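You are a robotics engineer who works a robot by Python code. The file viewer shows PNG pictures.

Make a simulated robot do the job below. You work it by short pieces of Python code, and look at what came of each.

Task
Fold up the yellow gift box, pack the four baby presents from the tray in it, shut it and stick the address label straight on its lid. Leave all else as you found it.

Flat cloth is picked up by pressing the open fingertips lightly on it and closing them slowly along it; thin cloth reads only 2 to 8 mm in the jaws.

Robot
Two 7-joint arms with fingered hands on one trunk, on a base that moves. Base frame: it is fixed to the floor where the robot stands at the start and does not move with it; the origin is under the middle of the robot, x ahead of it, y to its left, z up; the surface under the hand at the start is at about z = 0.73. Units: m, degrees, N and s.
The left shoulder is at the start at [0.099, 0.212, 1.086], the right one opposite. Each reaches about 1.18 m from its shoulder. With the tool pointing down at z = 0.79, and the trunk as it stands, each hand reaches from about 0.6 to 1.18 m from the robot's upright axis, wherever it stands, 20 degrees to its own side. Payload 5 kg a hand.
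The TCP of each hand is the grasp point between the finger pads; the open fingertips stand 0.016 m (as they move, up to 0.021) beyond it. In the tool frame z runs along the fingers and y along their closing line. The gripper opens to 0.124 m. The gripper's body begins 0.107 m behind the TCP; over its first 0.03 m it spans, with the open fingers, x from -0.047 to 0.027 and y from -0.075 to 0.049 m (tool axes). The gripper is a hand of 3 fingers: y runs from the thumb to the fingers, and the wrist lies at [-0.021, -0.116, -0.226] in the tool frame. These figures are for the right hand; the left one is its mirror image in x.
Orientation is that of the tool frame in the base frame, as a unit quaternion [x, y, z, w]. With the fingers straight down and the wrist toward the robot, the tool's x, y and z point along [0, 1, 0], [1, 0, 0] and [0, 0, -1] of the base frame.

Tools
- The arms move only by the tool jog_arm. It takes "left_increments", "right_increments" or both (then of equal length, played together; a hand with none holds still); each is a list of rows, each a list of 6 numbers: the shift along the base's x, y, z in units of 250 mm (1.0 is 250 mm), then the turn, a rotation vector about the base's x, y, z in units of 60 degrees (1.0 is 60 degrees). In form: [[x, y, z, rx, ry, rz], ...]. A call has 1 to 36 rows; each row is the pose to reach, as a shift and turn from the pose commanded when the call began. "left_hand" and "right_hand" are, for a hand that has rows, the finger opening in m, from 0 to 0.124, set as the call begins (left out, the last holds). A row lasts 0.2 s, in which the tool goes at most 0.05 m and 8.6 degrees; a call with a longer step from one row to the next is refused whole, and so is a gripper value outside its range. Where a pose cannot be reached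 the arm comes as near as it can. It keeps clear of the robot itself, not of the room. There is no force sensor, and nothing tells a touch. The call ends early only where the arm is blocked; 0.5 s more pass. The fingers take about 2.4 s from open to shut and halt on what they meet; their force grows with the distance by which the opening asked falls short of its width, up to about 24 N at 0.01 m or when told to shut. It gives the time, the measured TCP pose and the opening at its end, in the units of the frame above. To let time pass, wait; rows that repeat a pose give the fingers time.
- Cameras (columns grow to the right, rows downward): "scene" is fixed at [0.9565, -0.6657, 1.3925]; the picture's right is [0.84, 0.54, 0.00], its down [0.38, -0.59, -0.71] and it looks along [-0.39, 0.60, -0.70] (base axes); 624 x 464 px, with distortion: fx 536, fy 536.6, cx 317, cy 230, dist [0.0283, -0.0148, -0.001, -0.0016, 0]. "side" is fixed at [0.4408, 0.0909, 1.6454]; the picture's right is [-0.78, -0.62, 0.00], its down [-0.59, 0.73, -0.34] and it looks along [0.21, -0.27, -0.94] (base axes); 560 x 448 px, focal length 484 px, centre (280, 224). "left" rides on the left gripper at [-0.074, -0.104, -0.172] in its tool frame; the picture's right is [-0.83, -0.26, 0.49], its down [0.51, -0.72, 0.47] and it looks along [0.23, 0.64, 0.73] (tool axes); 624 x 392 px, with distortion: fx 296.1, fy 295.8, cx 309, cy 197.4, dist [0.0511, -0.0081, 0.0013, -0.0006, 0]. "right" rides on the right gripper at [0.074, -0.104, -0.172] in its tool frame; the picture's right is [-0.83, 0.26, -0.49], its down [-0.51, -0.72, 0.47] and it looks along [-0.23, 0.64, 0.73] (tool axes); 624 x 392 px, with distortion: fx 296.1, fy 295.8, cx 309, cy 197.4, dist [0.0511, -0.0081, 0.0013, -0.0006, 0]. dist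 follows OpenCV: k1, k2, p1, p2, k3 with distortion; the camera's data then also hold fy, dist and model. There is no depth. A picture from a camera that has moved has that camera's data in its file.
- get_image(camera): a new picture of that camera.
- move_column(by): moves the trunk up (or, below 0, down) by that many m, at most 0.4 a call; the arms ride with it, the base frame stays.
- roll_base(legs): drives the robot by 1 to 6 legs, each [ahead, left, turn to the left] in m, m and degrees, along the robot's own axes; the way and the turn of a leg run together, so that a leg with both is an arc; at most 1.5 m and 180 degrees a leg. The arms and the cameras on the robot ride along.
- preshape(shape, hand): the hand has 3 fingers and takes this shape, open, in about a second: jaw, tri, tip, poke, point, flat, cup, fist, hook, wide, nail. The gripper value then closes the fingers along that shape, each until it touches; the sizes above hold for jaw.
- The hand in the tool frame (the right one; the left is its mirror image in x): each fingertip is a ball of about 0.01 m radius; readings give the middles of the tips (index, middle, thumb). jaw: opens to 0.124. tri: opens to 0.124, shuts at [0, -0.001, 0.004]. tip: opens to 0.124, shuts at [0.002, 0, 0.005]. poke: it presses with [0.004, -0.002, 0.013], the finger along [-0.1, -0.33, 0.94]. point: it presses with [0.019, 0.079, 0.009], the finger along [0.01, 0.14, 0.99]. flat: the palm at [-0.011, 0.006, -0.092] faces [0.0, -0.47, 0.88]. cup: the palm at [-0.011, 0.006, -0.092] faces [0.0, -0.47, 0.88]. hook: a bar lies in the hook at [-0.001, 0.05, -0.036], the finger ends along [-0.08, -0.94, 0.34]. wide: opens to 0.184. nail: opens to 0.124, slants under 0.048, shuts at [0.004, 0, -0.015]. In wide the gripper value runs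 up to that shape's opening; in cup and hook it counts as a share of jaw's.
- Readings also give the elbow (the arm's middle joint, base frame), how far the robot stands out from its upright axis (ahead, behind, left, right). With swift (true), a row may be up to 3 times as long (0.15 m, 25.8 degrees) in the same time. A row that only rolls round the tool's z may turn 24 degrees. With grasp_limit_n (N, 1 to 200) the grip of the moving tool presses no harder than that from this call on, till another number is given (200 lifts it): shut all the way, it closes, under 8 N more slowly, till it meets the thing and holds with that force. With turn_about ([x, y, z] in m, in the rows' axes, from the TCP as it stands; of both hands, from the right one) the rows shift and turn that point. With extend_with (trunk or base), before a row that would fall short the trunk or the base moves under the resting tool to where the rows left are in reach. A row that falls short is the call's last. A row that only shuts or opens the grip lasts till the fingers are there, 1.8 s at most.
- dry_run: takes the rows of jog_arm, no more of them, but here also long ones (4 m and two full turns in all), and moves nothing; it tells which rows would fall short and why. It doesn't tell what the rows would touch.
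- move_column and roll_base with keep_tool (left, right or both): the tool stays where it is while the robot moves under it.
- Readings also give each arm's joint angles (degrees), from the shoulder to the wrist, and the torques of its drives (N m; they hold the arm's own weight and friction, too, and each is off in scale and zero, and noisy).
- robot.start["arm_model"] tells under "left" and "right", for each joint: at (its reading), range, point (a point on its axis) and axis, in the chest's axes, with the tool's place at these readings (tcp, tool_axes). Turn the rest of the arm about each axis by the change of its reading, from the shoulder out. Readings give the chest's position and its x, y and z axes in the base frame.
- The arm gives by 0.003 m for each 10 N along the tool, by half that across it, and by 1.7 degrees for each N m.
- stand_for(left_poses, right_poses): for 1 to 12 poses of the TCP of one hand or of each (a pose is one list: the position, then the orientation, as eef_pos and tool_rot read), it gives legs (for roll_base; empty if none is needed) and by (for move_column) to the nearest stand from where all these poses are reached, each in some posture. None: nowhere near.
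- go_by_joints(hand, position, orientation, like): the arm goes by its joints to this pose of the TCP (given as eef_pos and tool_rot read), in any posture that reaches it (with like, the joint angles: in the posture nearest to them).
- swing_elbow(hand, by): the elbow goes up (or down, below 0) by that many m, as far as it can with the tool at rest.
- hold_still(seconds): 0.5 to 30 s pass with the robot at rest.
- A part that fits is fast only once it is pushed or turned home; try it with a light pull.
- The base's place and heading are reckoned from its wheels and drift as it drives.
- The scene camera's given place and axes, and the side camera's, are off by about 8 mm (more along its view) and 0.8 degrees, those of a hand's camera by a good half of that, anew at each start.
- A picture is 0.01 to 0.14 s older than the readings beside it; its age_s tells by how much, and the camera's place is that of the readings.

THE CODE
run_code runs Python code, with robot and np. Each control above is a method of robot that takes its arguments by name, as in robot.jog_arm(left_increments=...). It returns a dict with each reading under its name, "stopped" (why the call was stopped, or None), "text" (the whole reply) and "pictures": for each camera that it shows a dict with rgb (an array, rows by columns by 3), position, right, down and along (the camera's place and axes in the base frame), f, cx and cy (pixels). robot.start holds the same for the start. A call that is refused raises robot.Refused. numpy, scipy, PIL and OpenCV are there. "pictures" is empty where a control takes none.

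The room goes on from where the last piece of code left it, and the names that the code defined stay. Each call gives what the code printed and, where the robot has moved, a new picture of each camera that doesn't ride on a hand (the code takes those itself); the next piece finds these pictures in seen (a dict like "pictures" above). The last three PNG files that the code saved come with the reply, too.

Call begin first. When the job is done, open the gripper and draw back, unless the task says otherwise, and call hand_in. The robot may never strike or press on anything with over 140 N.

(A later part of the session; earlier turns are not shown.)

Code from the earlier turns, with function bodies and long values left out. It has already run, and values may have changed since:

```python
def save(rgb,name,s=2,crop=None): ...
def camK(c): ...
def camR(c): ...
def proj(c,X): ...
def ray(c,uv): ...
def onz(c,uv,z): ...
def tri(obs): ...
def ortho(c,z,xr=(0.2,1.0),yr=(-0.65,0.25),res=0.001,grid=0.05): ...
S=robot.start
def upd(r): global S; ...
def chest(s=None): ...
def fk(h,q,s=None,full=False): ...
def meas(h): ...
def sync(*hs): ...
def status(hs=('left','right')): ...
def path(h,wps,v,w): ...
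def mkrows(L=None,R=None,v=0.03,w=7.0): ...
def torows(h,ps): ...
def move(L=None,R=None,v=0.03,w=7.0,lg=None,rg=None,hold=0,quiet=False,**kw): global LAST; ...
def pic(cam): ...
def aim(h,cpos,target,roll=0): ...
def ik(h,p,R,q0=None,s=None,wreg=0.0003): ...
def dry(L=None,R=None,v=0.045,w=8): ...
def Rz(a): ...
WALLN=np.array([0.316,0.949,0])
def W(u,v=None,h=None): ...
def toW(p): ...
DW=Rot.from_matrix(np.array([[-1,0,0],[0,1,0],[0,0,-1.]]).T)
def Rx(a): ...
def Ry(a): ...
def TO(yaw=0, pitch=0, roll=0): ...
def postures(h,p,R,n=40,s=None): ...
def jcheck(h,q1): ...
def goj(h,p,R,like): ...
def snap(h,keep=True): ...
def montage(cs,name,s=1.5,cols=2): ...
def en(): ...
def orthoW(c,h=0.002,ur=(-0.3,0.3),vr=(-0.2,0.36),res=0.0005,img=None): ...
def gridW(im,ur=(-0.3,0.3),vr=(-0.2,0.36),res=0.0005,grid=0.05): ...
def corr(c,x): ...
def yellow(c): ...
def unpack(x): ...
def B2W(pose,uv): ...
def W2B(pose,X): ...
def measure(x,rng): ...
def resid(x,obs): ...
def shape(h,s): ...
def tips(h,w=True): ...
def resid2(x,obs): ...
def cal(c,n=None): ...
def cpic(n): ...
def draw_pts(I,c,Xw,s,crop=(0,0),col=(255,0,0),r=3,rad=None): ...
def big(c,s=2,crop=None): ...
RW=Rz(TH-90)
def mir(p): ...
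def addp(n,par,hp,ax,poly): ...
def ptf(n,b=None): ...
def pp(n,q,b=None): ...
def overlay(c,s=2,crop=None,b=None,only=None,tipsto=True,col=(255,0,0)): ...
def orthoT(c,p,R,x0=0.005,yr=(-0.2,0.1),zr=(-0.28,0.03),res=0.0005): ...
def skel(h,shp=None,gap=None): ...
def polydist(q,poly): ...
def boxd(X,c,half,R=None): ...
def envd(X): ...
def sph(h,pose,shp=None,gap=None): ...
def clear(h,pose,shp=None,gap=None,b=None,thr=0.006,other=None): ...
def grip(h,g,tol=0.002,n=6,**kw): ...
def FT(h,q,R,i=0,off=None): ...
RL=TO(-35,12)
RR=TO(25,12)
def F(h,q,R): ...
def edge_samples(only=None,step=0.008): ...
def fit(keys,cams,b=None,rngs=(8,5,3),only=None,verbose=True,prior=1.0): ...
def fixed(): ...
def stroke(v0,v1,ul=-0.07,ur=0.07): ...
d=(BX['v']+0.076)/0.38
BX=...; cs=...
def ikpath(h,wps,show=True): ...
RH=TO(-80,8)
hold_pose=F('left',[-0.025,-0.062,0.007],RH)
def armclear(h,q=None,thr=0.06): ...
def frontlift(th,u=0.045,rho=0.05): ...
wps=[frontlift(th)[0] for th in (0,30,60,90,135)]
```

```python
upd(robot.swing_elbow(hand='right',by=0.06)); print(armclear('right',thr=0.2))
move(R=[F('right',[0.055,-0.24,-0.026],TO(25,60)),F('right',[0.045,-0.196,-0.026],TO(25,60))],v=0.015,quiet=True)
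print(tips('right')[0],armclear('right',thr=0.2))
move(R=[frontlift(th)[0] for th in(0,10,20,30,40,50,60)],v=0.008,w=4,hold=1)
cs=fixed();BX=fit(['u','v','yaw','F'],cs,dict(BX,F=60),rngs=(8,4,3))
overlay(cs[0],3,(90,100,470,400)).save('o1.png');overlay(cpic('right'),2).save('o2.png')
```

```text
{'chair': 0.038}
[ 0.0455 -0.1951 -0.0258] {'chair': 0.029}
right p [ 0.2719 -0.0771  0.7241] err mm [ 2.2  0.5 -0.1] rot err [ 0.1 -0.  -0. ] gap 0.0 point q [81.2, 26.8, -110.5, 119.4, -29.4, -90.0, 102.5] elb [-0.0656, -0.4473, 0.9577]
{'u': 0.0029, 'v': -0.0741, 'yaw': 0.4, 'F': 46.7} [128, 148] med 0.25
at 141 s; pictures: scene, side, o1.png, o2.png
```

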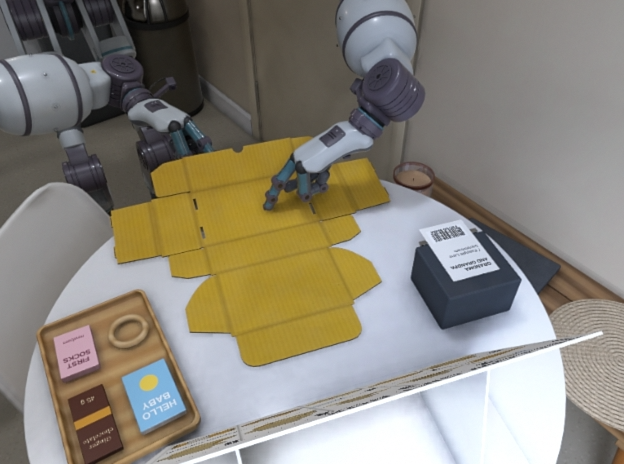

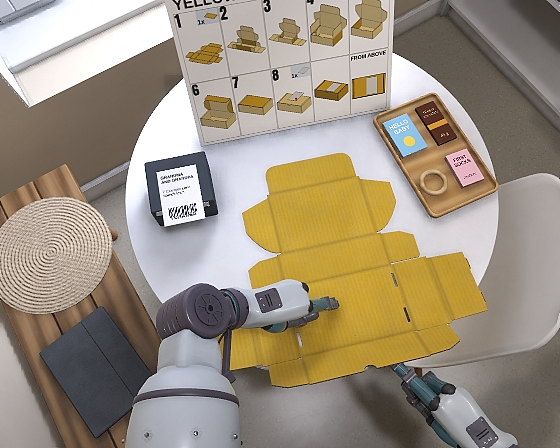

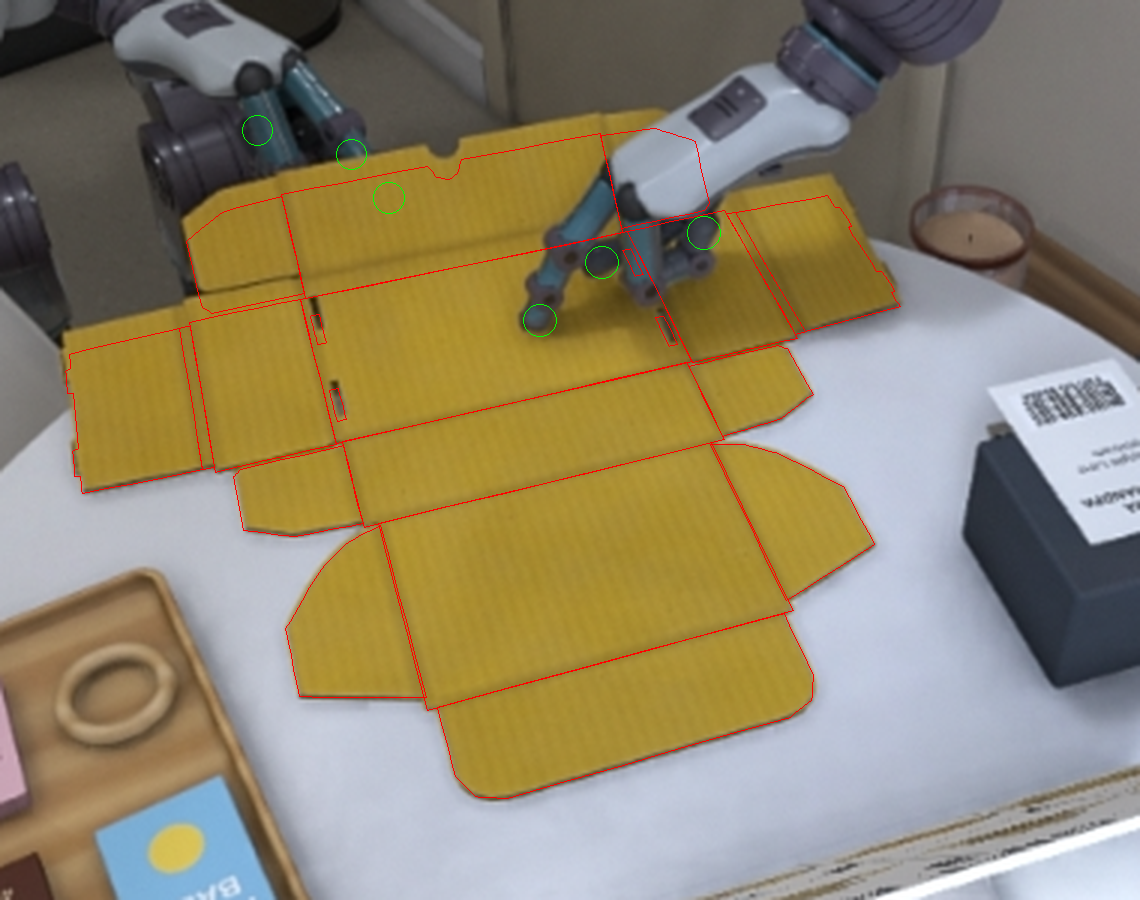

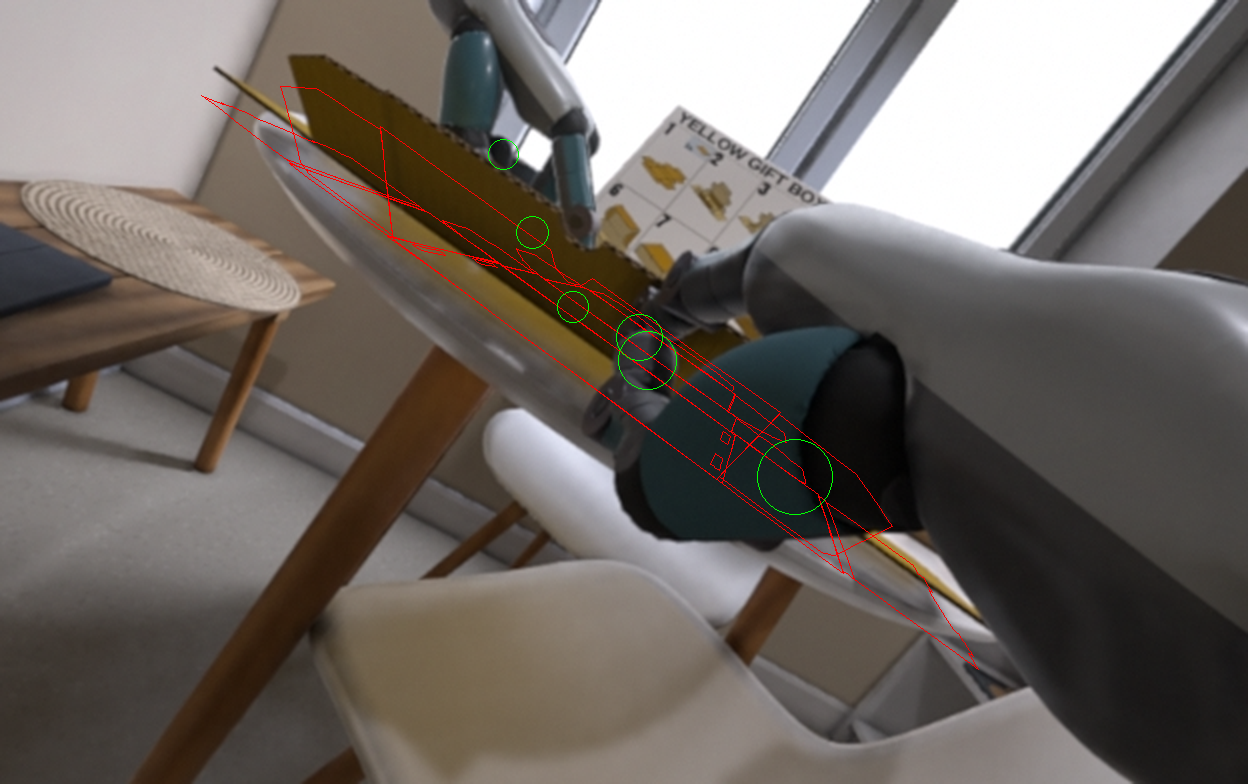

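```python
b=fit(['u','v','yaw','F','rx','h','B'],cs,dict(BX,F=35,rx=-7,h=0.0095,B=7),rngs=(8,4,3))
print(tips('left')[0],tips('right')[0],S['left_joint torques'],S['right_joint torques'])
move(L=[F('left',[-0.025,-0.062,0.003],RH)],v=0.003,quiet=True)
BX.update(F=0)
move(R=[frontlift(th)[0] for th in(70,80,90,100)],v=0.008,w=4,hold=1)
print(tips('left')[0],tips('right')[0],S['left_joint torques'],S['right_joint torques'])
cs=fixed();b=fit(['u','v','yaw','F','rx','h','B'],cs,dict(BX,F=95),rngs=(8,4,3))
overlay(cs[0],3,(90,100,470,400),b).save('o1.png');overlay(cpic('right'),2,b=b).save('o2.png');overlay(cpic('left'),2,b=b).save('o3.png')
```

```text
{'u': 0.0022, 'v': -0.0732, 'yaw': 0.2, 'F': 36.5, 'rx': -7.8, 'h': 0.0117, 'B': 7.7} [167, 165] med 0.15
[-0.0244 -0.0578  0.0157] [ 0.0434 -0.1761  0.0408] [30.74, 9.58, 11.35, 3.21, -0.53, -0.11, -0.39] [30.85, 0.42, 16.68, 10.78, -3.04, -0.85, 0.54]
right p [ 0.2861 -0.0933  0.7592] err mm [1.  1.7 0.2] rot err [0.1 0.2 0.1] gap 0.119 point q [86.6, 28.2, -100.6, 123.0, -1.5, -88.5, 95.0] elb [-0.0478, -0.4678, 0.9978]
[-0.0279 -0.0593  0.0096] [ 0.0469 -0.1433  0.0535] [30.86, 9.9, 11.26, 3.69, -0.24, -0.8, -0.36] [33.19, 0.17, 18.75, 7.35, -3.17, -0.39, 0.64]
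{'u': 0.004, 'v': -0.0744, 'yaw': 5.8, 'F': 91.5, 'rx': 2.3, 'h': 0.0067, 'B': 2.2} [48, 50] med 0.57
at 144 s; pictures: scene, side, o1.png, o2.png, o3.png
```

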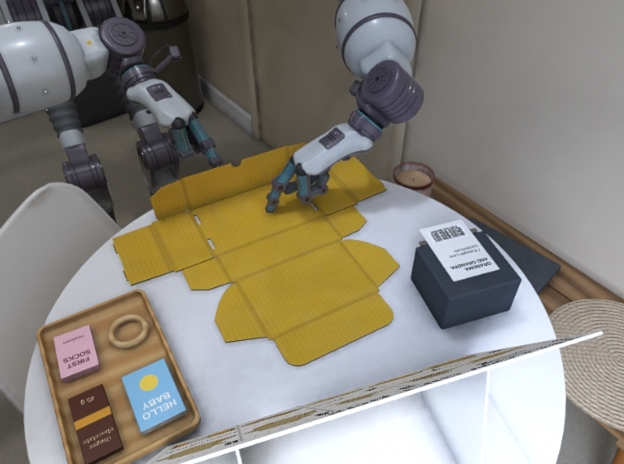

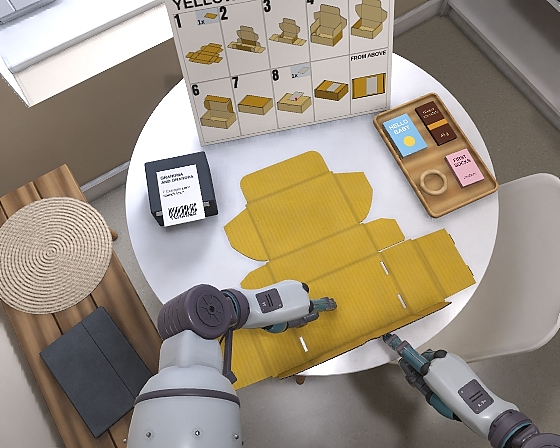

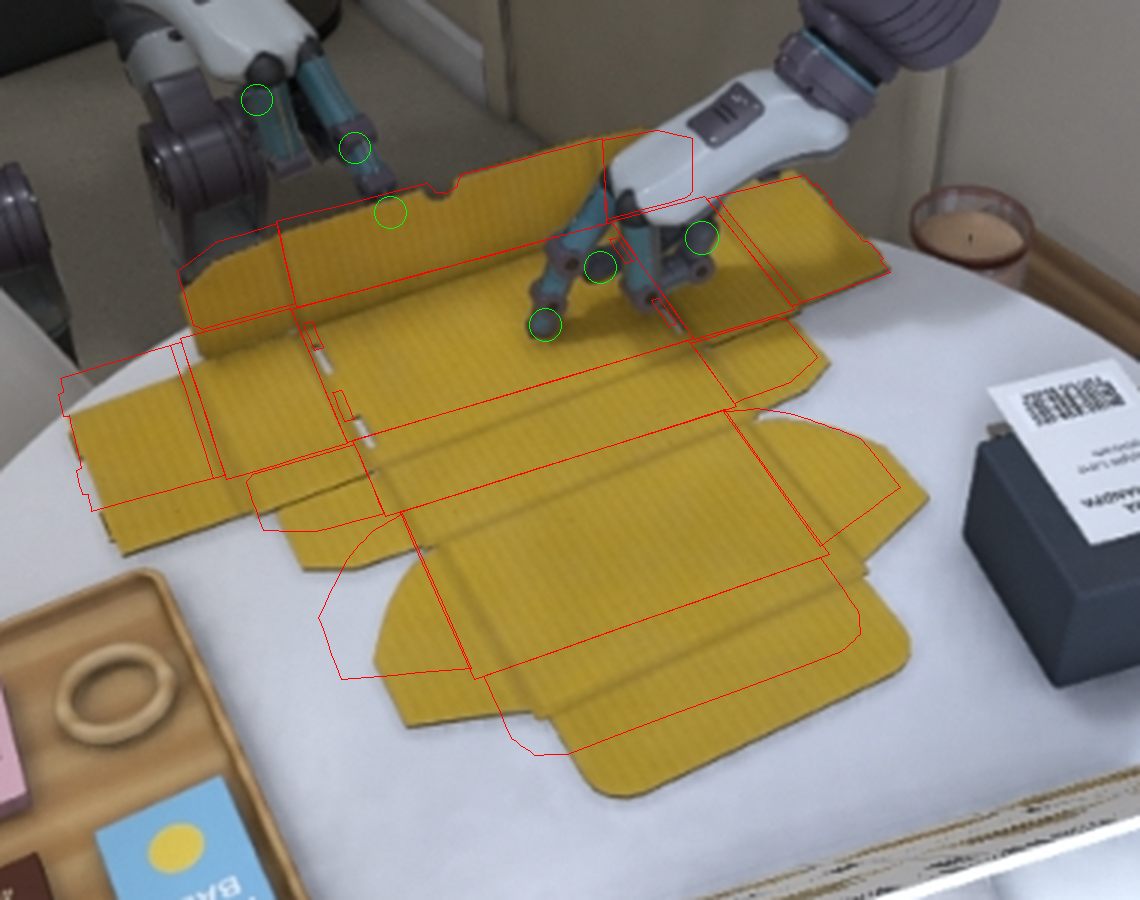

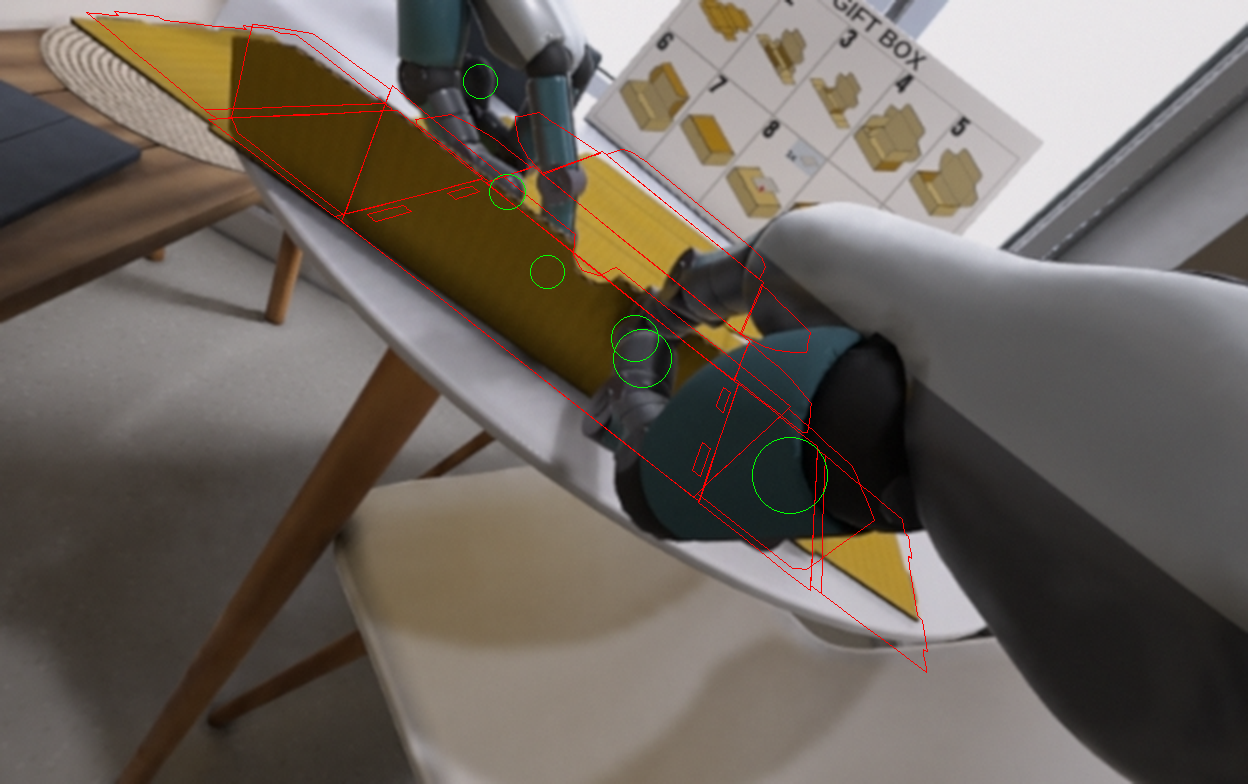

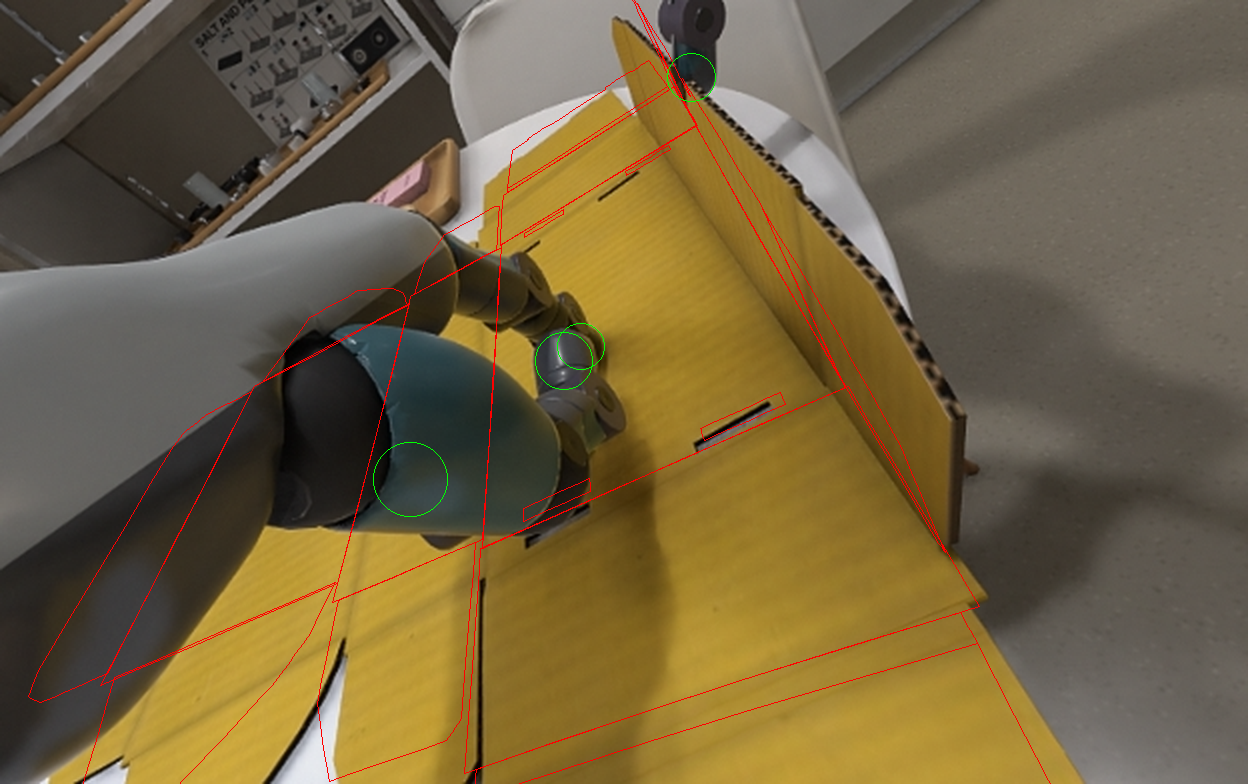

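```python
cs=fixed();BX=fit(['u','v','yaw','F'],cs,dict(BX,F=88,yaw=10,u=0.002,v=-0.068),rngs=(12,8,4,3))
move(R=[F('right',[0.06,-0.20,0.07],TO(20,15))],v=0.01,hold=3,quiet=True)
cs=fixed();BX=fit(['u','v','yaw','F'],cs,dict(BX,F=60),rngs=(12,8,4,3))
overlay(cs[0],3,(90,100,470,400)).save('o1.png');overlay(cpic('left'),2).save('o3.png')
```

```text
{'u': 0.0004, 'v': -0.0634, 'yaw': 10.6, 'F': 79.0} [167, 166] med 0.23
{'u': 0.0019, 'v': -0.0645, 'yaw': 11.1, 'F': 48.6} [168, 178] med 0.24
at 146 s; pictures: scene, side, o1.png, o3.png
```

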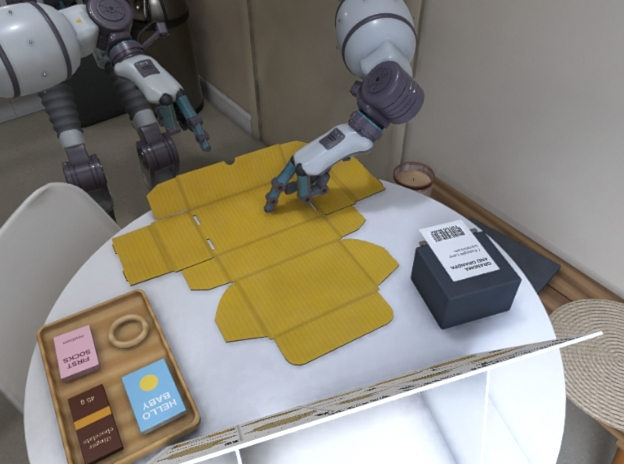

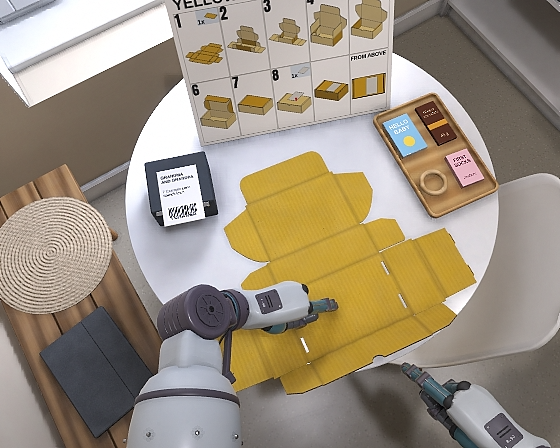

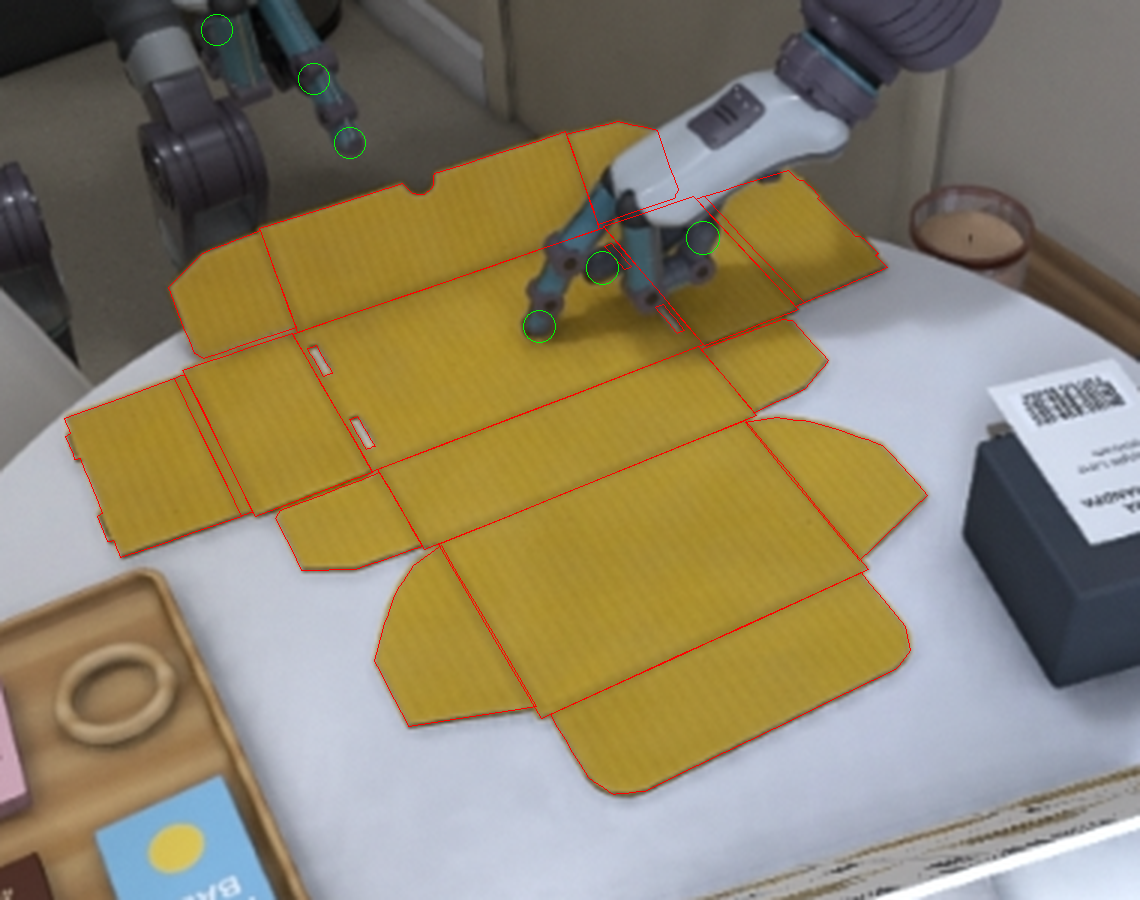

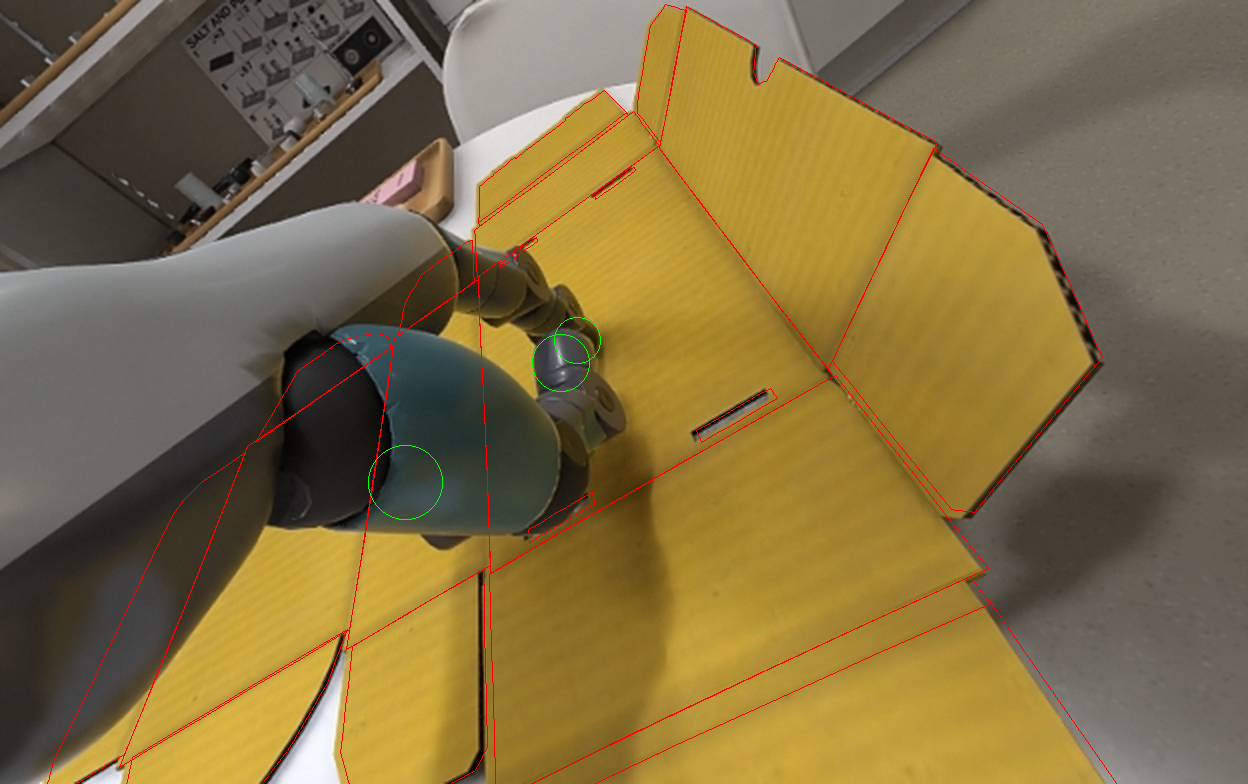

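```python
def TB(yaw=0,pitch=0,roll=0,su=0,sv=0,b=None):
    return RW*Rz((b or BX)['yaw'])*Rx(su)*Ry(sv)*Rz(yaw)*Rx(pitch)*Ry(roll)*DW
def BP(u,v=None,h=None,b=None):
    b=b or BX; a=np.array(u if v is None else [u,v,h],float); return Rz(b['yaw']).apply(a)+[b['u'],b['v'],0]
def toB(q,b=None):
    b=b or BX; return Rz(-b['yaw']).apply(np.array(q)-[b['u'],b['v'],0])
def tilt(b,al,about=(0,-0.0672),**kw):
    p0=pp('base',about,b);b2=dict(b,rx=al,**kw);d=p0-pp('base',about,b2)
    b2['u']+=d[0];b2['v']+=d[1];b2['h']+=d[2];return b2
B0=dict(BX)
RLp=TB(-35,5)
def press(th): return F('left',pp('F',[-0.03,-0.0672-0.047,0.0105],dict(B0,F=th)),RLp)
for th in(60,48,30,15,5):
    print(th,toW(press(th)[0]).round(3),clear('left',press(th),b=tilt(B0,max(0,33-th),F=min(48,max(th,33)))))
for q in ikpath('left',[press(60),press(5)]): print(armclear('left',q))
move(L=[F('left',tips('left')[0]+[0,0,0.07],RH)],R=[F('right',[0.16,-0.16,0.14],TO(45,15)),F('right',[0.22,0.0,0.18],TO(70,20))],quiet=True,v=0.02)
move(L=[F('left',BP(-0.03,-0.075,0.10),RLp)]);print(armclear('left'),armclear('right',thr=0.2))
cs=fixed();BX=fit(['u','v','yaw','F'],cs,rngs=(8,4,3));B0=dict(BX)
```

```text
60 [-0.061 -0.214  0.04 ] {}
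48 [-0.059 -0.223  0.036] {'F': ('idx3', 1.0)}
30 [-0.056 -0.234  0.027] {'F': ('idx3', 0.8)}
15 [-0.055 -0.241  0.017] {'F': ('idx3', 0.5)}
5 [-0.054 -0.245  0.009] {'F': ('idx3', 0.2)}
   [ 34.  49. -21. 122.  48. -60.   3.] 0.0 0.0 [-0.3  -0.73  0.18] 0.55
   [ 28.  50. -20. 124.  45. -56.   3.] 0.0 0.0 [-0.3  -0.77  0.18] 0.56
{}
{}
left p [0.3799 0.0236 0.8233] err mm [ 0.3 -0.5  0.5] rot err [ 0.1 -0.2 -0.2] gap 0.119 point q [78.9, 70.4, -72.8, 124.8, 49.6, -42.3, 28.1] elb [0.2348, 0.5779, 1.1179]
{'wall': 0.015} {'chair': 0.2}
{'u': 0.0018, 'v': -0.0647, 'yaw': 11.1, 'F': 48.7} [171, 184] med 0.24
at 154 s; pictures: scene, side
```

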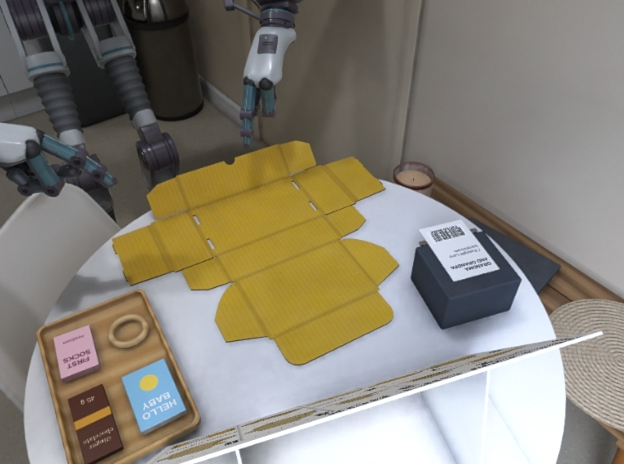

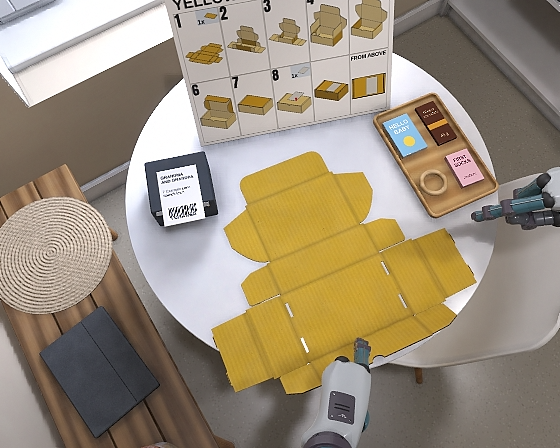

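```python
upd(robot.swing_elbow(hand='left',by=-0.2)); print(en(),S['left_joint angles'],toW(S['left_elbow']))
RLp=TB(-15,5)
move(L=[F('left',BP(-0.03,-0.08,0.075),RLp),press(60)],v=0.015,quiet=True);print(en())
move(L=[press(t) for t in(48,40,32,25,18)],v=0.005,hold=2);print(en())
cs=fixed();b=fit(['u','v','yaw','F','rx','h','B','lid'],cs,tilt(B0,14,F=32,B=-5),rngs=(16,12,8,4,3))
overlay(cs[0],3,(90,100,470,400),b).save('o1.png');overlay(cpic('right'),2,b=b).save('o3.png')
```

```text
0.542 [37.9, 48.9, -18.1, 124.8, 50.7, -66.5, 3.6] [-0.3049 -0.7135  0.1908]
0.501
left p [0.3244 0.0264 0.7514] err mm [ 0.1 -1.7  2.6] rot err [-0.2 -0.2 -0.2] gap 0.0 point q [24.9, 41.3, -19.0, 130.7, 21.8, -68.3, 25.3] elb [0.048, 0.5198, 0.865]
0.508
{'u': 0.0027, 'v': -0.071, 'yaw': 11.3, 'F': 27.2, 'rx': 3.3, 'h': 0.0068, 'B': 0.3, 'lid': -1.0} [174, 186] med 0.16
at 160 s; pictures: scene, side, o1.png, o3.png
```

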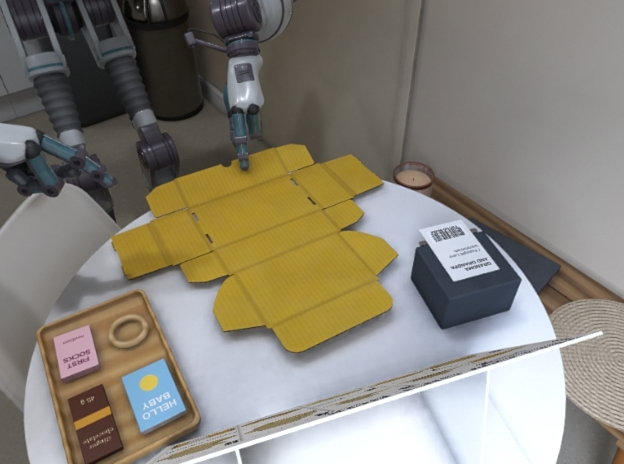

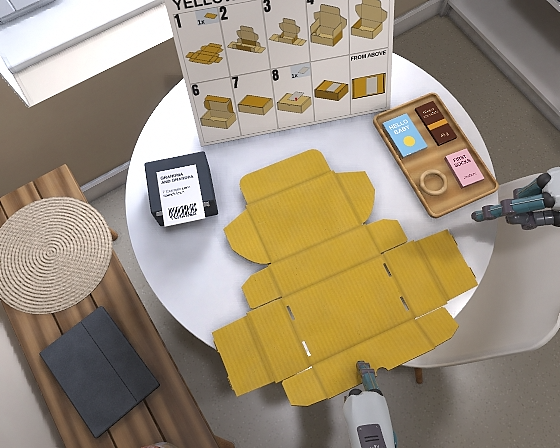

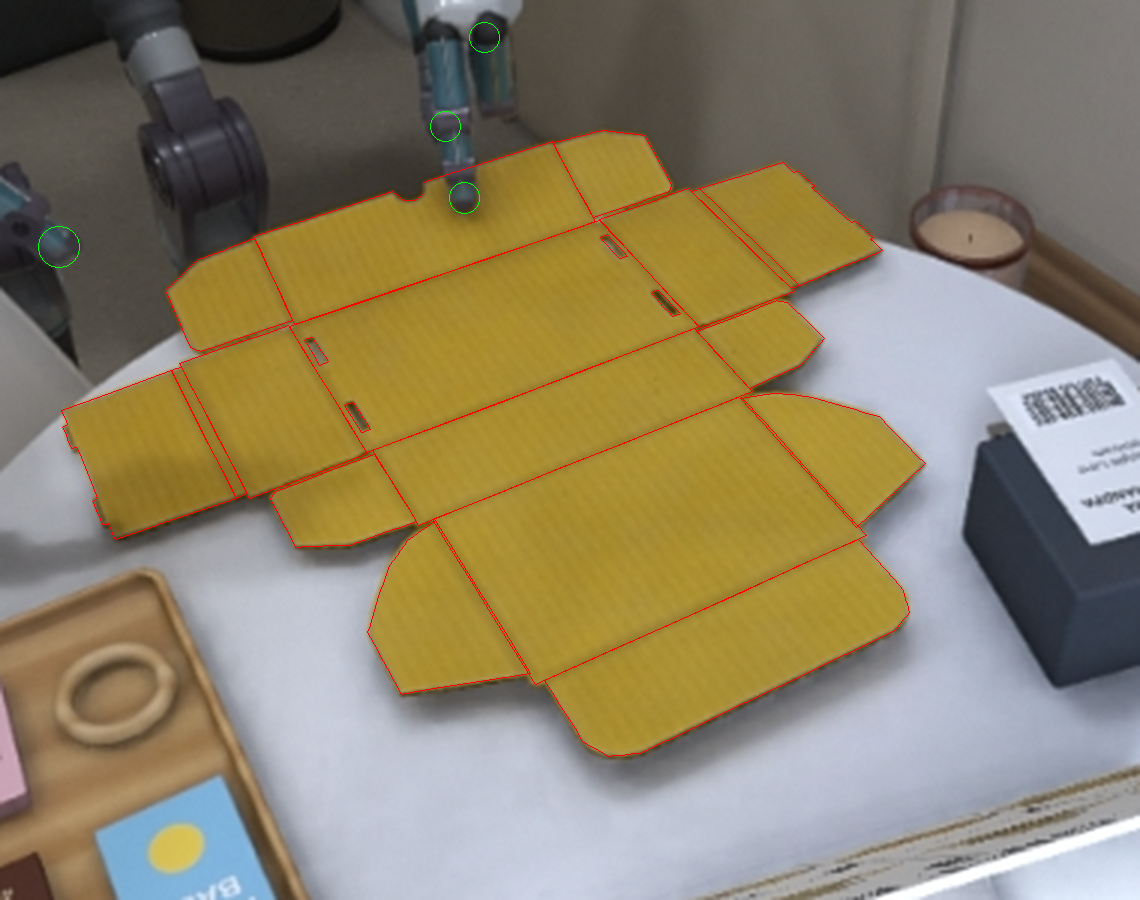

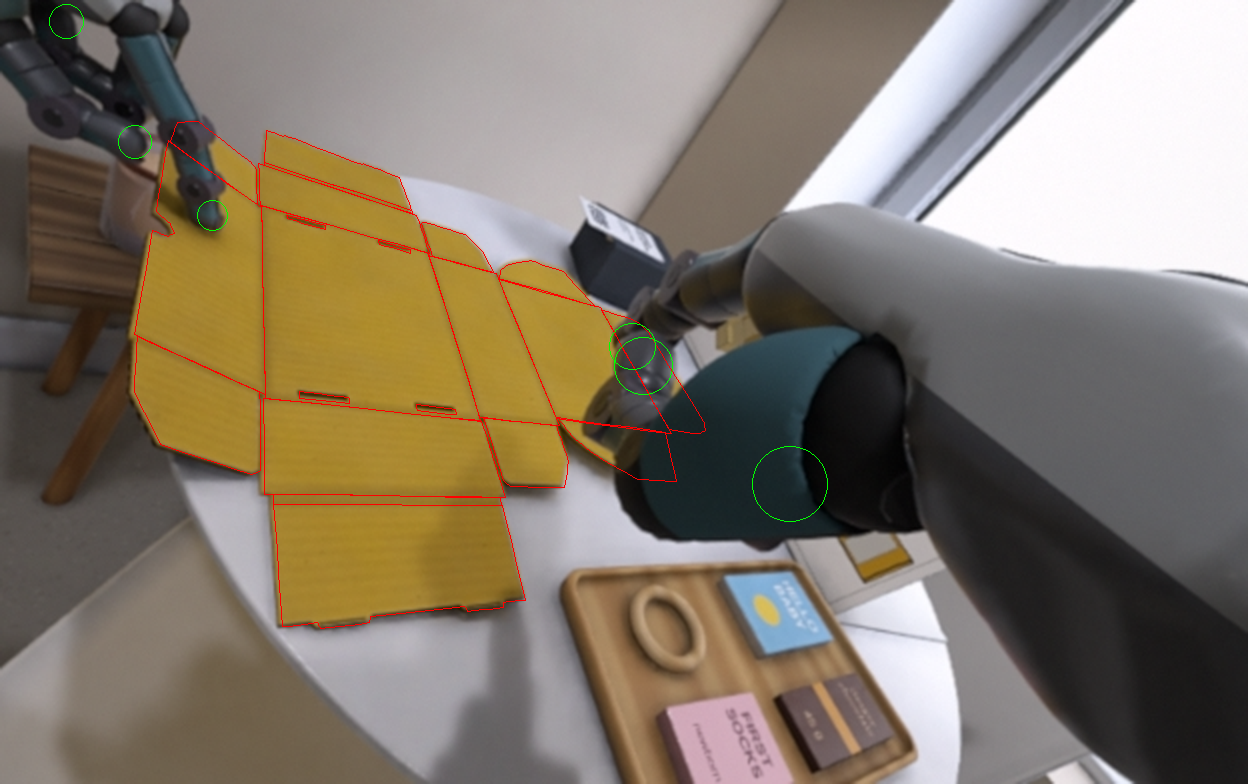

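```python
q=tips('left')[0];print(q,toB(q,b))
shape('right','jaw')
move(L=[F('left',[q[0],q[1]-0.003,0.015],RLp)],v=0.003,hold=2)
cs=fixed();b=fit(['u','v','yaw','F','rx','h','B','lid'],cs,tilt(b,20,F=27,B=-3),rngs=(20,16,12,8,4,3))
overlay(cs[0],3,(90,100,470,400),b).save('o1.png');overlay(cpic('right'),2,b=b).save('o3.png')
print(S['right_fingertips'])
```

```text
[-0.0049 -0.176   0.029 ] [-0.028  -0.1014  0.029 ]
jaw 0.1165 [[0.0097, 0.0685, 0.0049], [-0.0152, 0.0665, 0.0052], [0.0025, -0.0619, 0.0053]] None
left p [0.3218 0.0269 0.7393] err mm [ 0.1 -0.9  1.5] rot err [-0.3 -0.3 -0.1] gap 0.1189 point q [24.1, 40.8, -19.5, 130.1, 20.7, -67.2, 25.3] elb [0.039, 0.5183, 0.8614]
{'u': 0.0033, 'v': -0.0742, 'yaw': 11.7, 'F': 23.7, 'rx': 14.1, 'h': 0.0184, 'B': -0.0, 'lid': -0.9} [153, 185] med 0.35
[[0.0097, 0.0685, 0.0049], [-0.0151, 0.0711, 0.0032], [0.0004, -0.0726, 0.0018]]
at 166 s; pictures: scene, side, o1.png, o3.png
```

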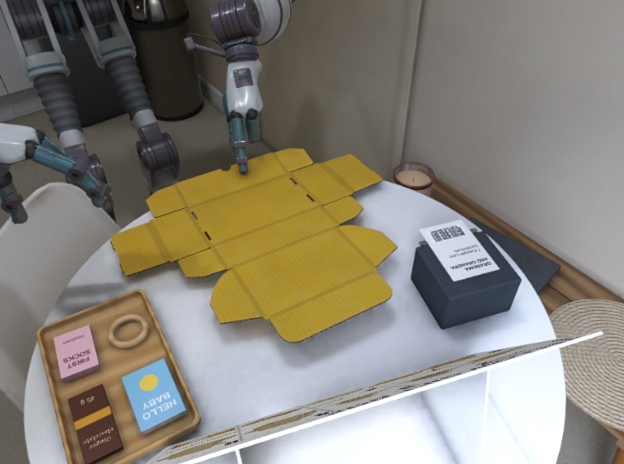

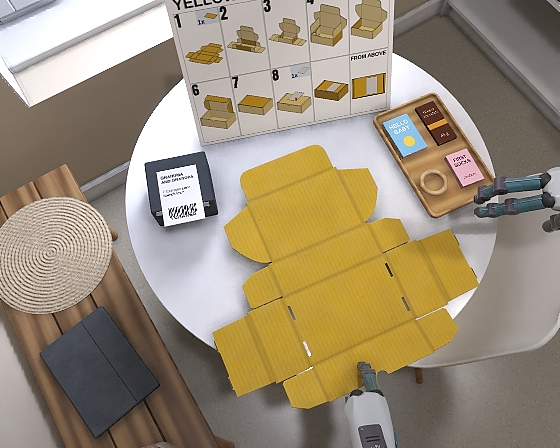

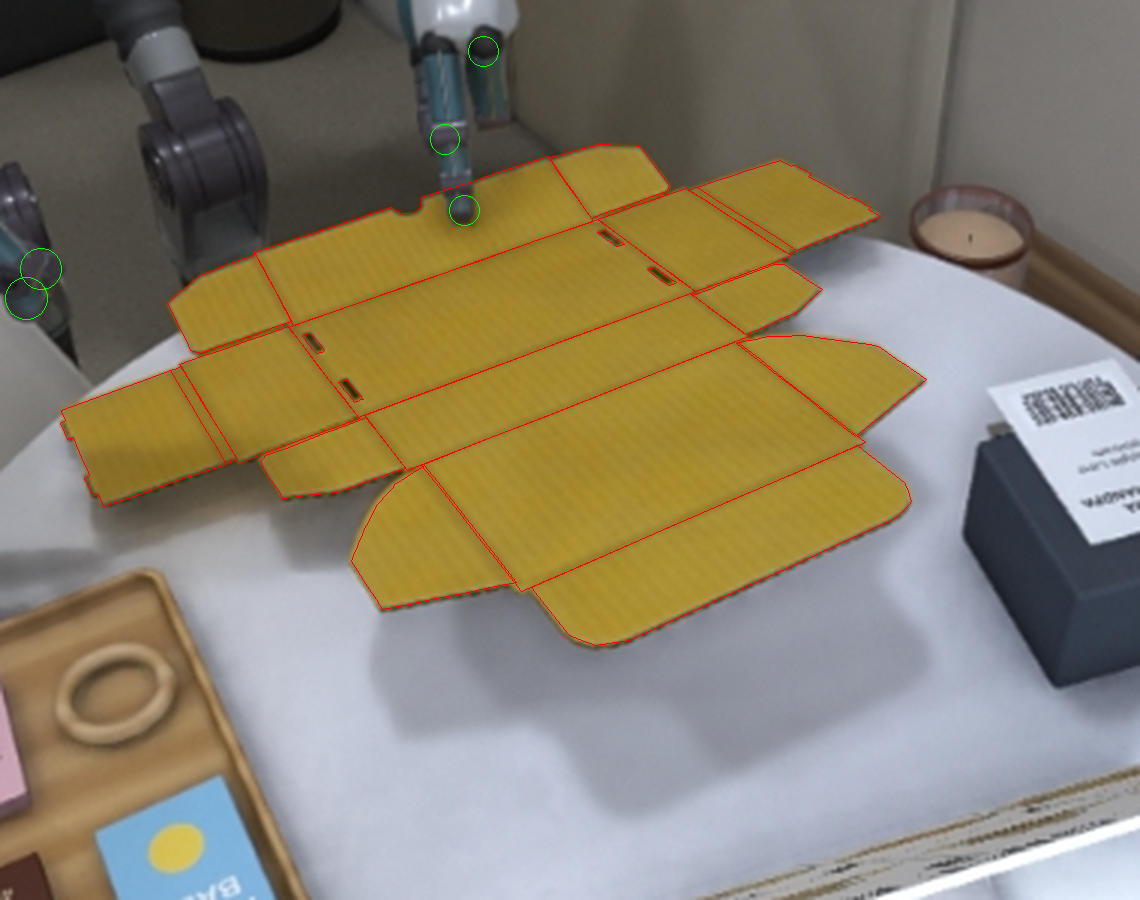

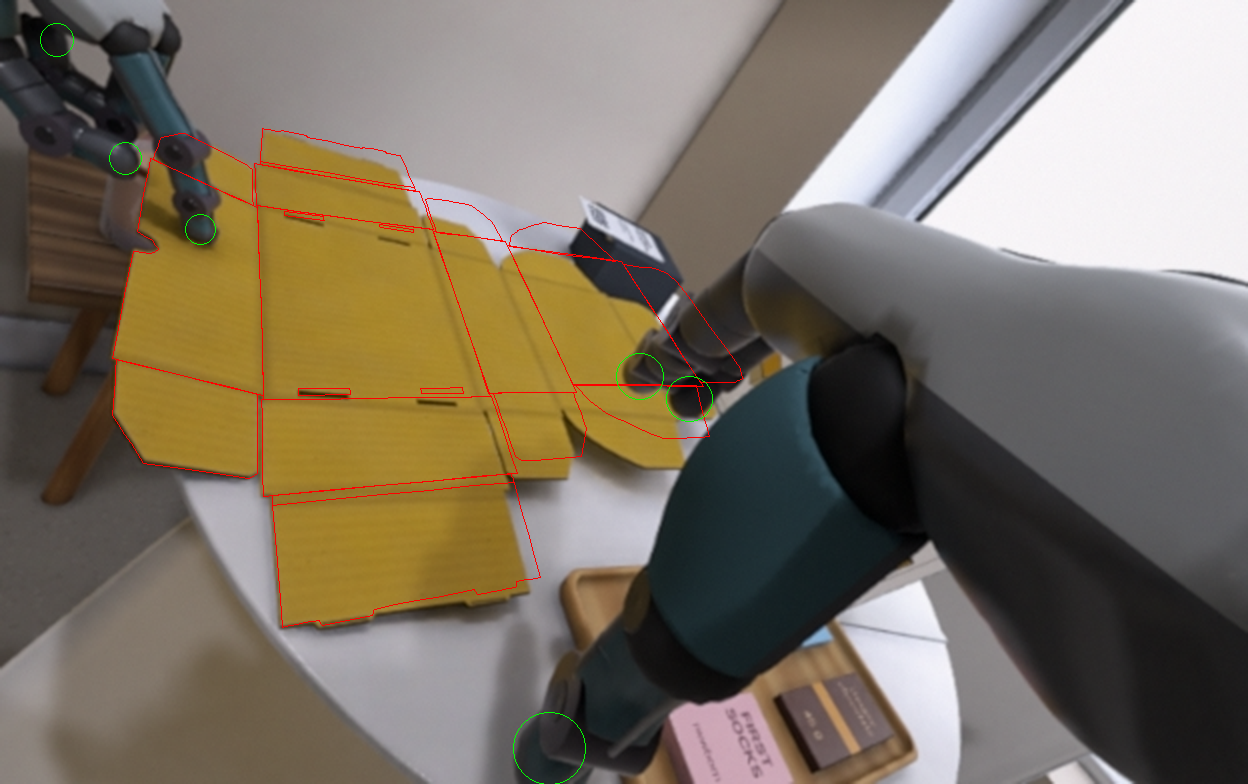

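```python
for i in range(3):
    cs=fixed();b=fit(['u','v','yaw','F','rx','h','B','lid'],cs,tilt(b,8,F=18,B=-1) if i==0 else b,rngs=(20,16,12,8,4,3))
    upd(robot.hold_still(seconds=1.0))
overlay(cs[0],3,(90,100,470,400),b).save('o1.png')
```

```text
{'u': 0.0041, 'v': -0.0723, 'yaw': 11.1, 'F': 12.8, 'rx': 3.7, 'h': 0.0076, 'B': 0.3, 'lid': -1.0} [171, 184] med 0.18
{'u': 0.0042, 'v': -0.0733, 'yaw': 11.0, 'F': 9.3, 'rx': 0.2, 'h': 0.0035, 'B': -0.0, 'lid': -0.6} [173, 185] med 0.15
{'u': 0.0042, 'v': -0.0733, 'yaw': 11.0, 'F': 8.9, 'rx': 0.2, 'h': 0.0035, 'B': -0.0, 'lid': -0.7} [173, 184] med 0.15
at 178 s; pictures: scene, side, o1.png
```

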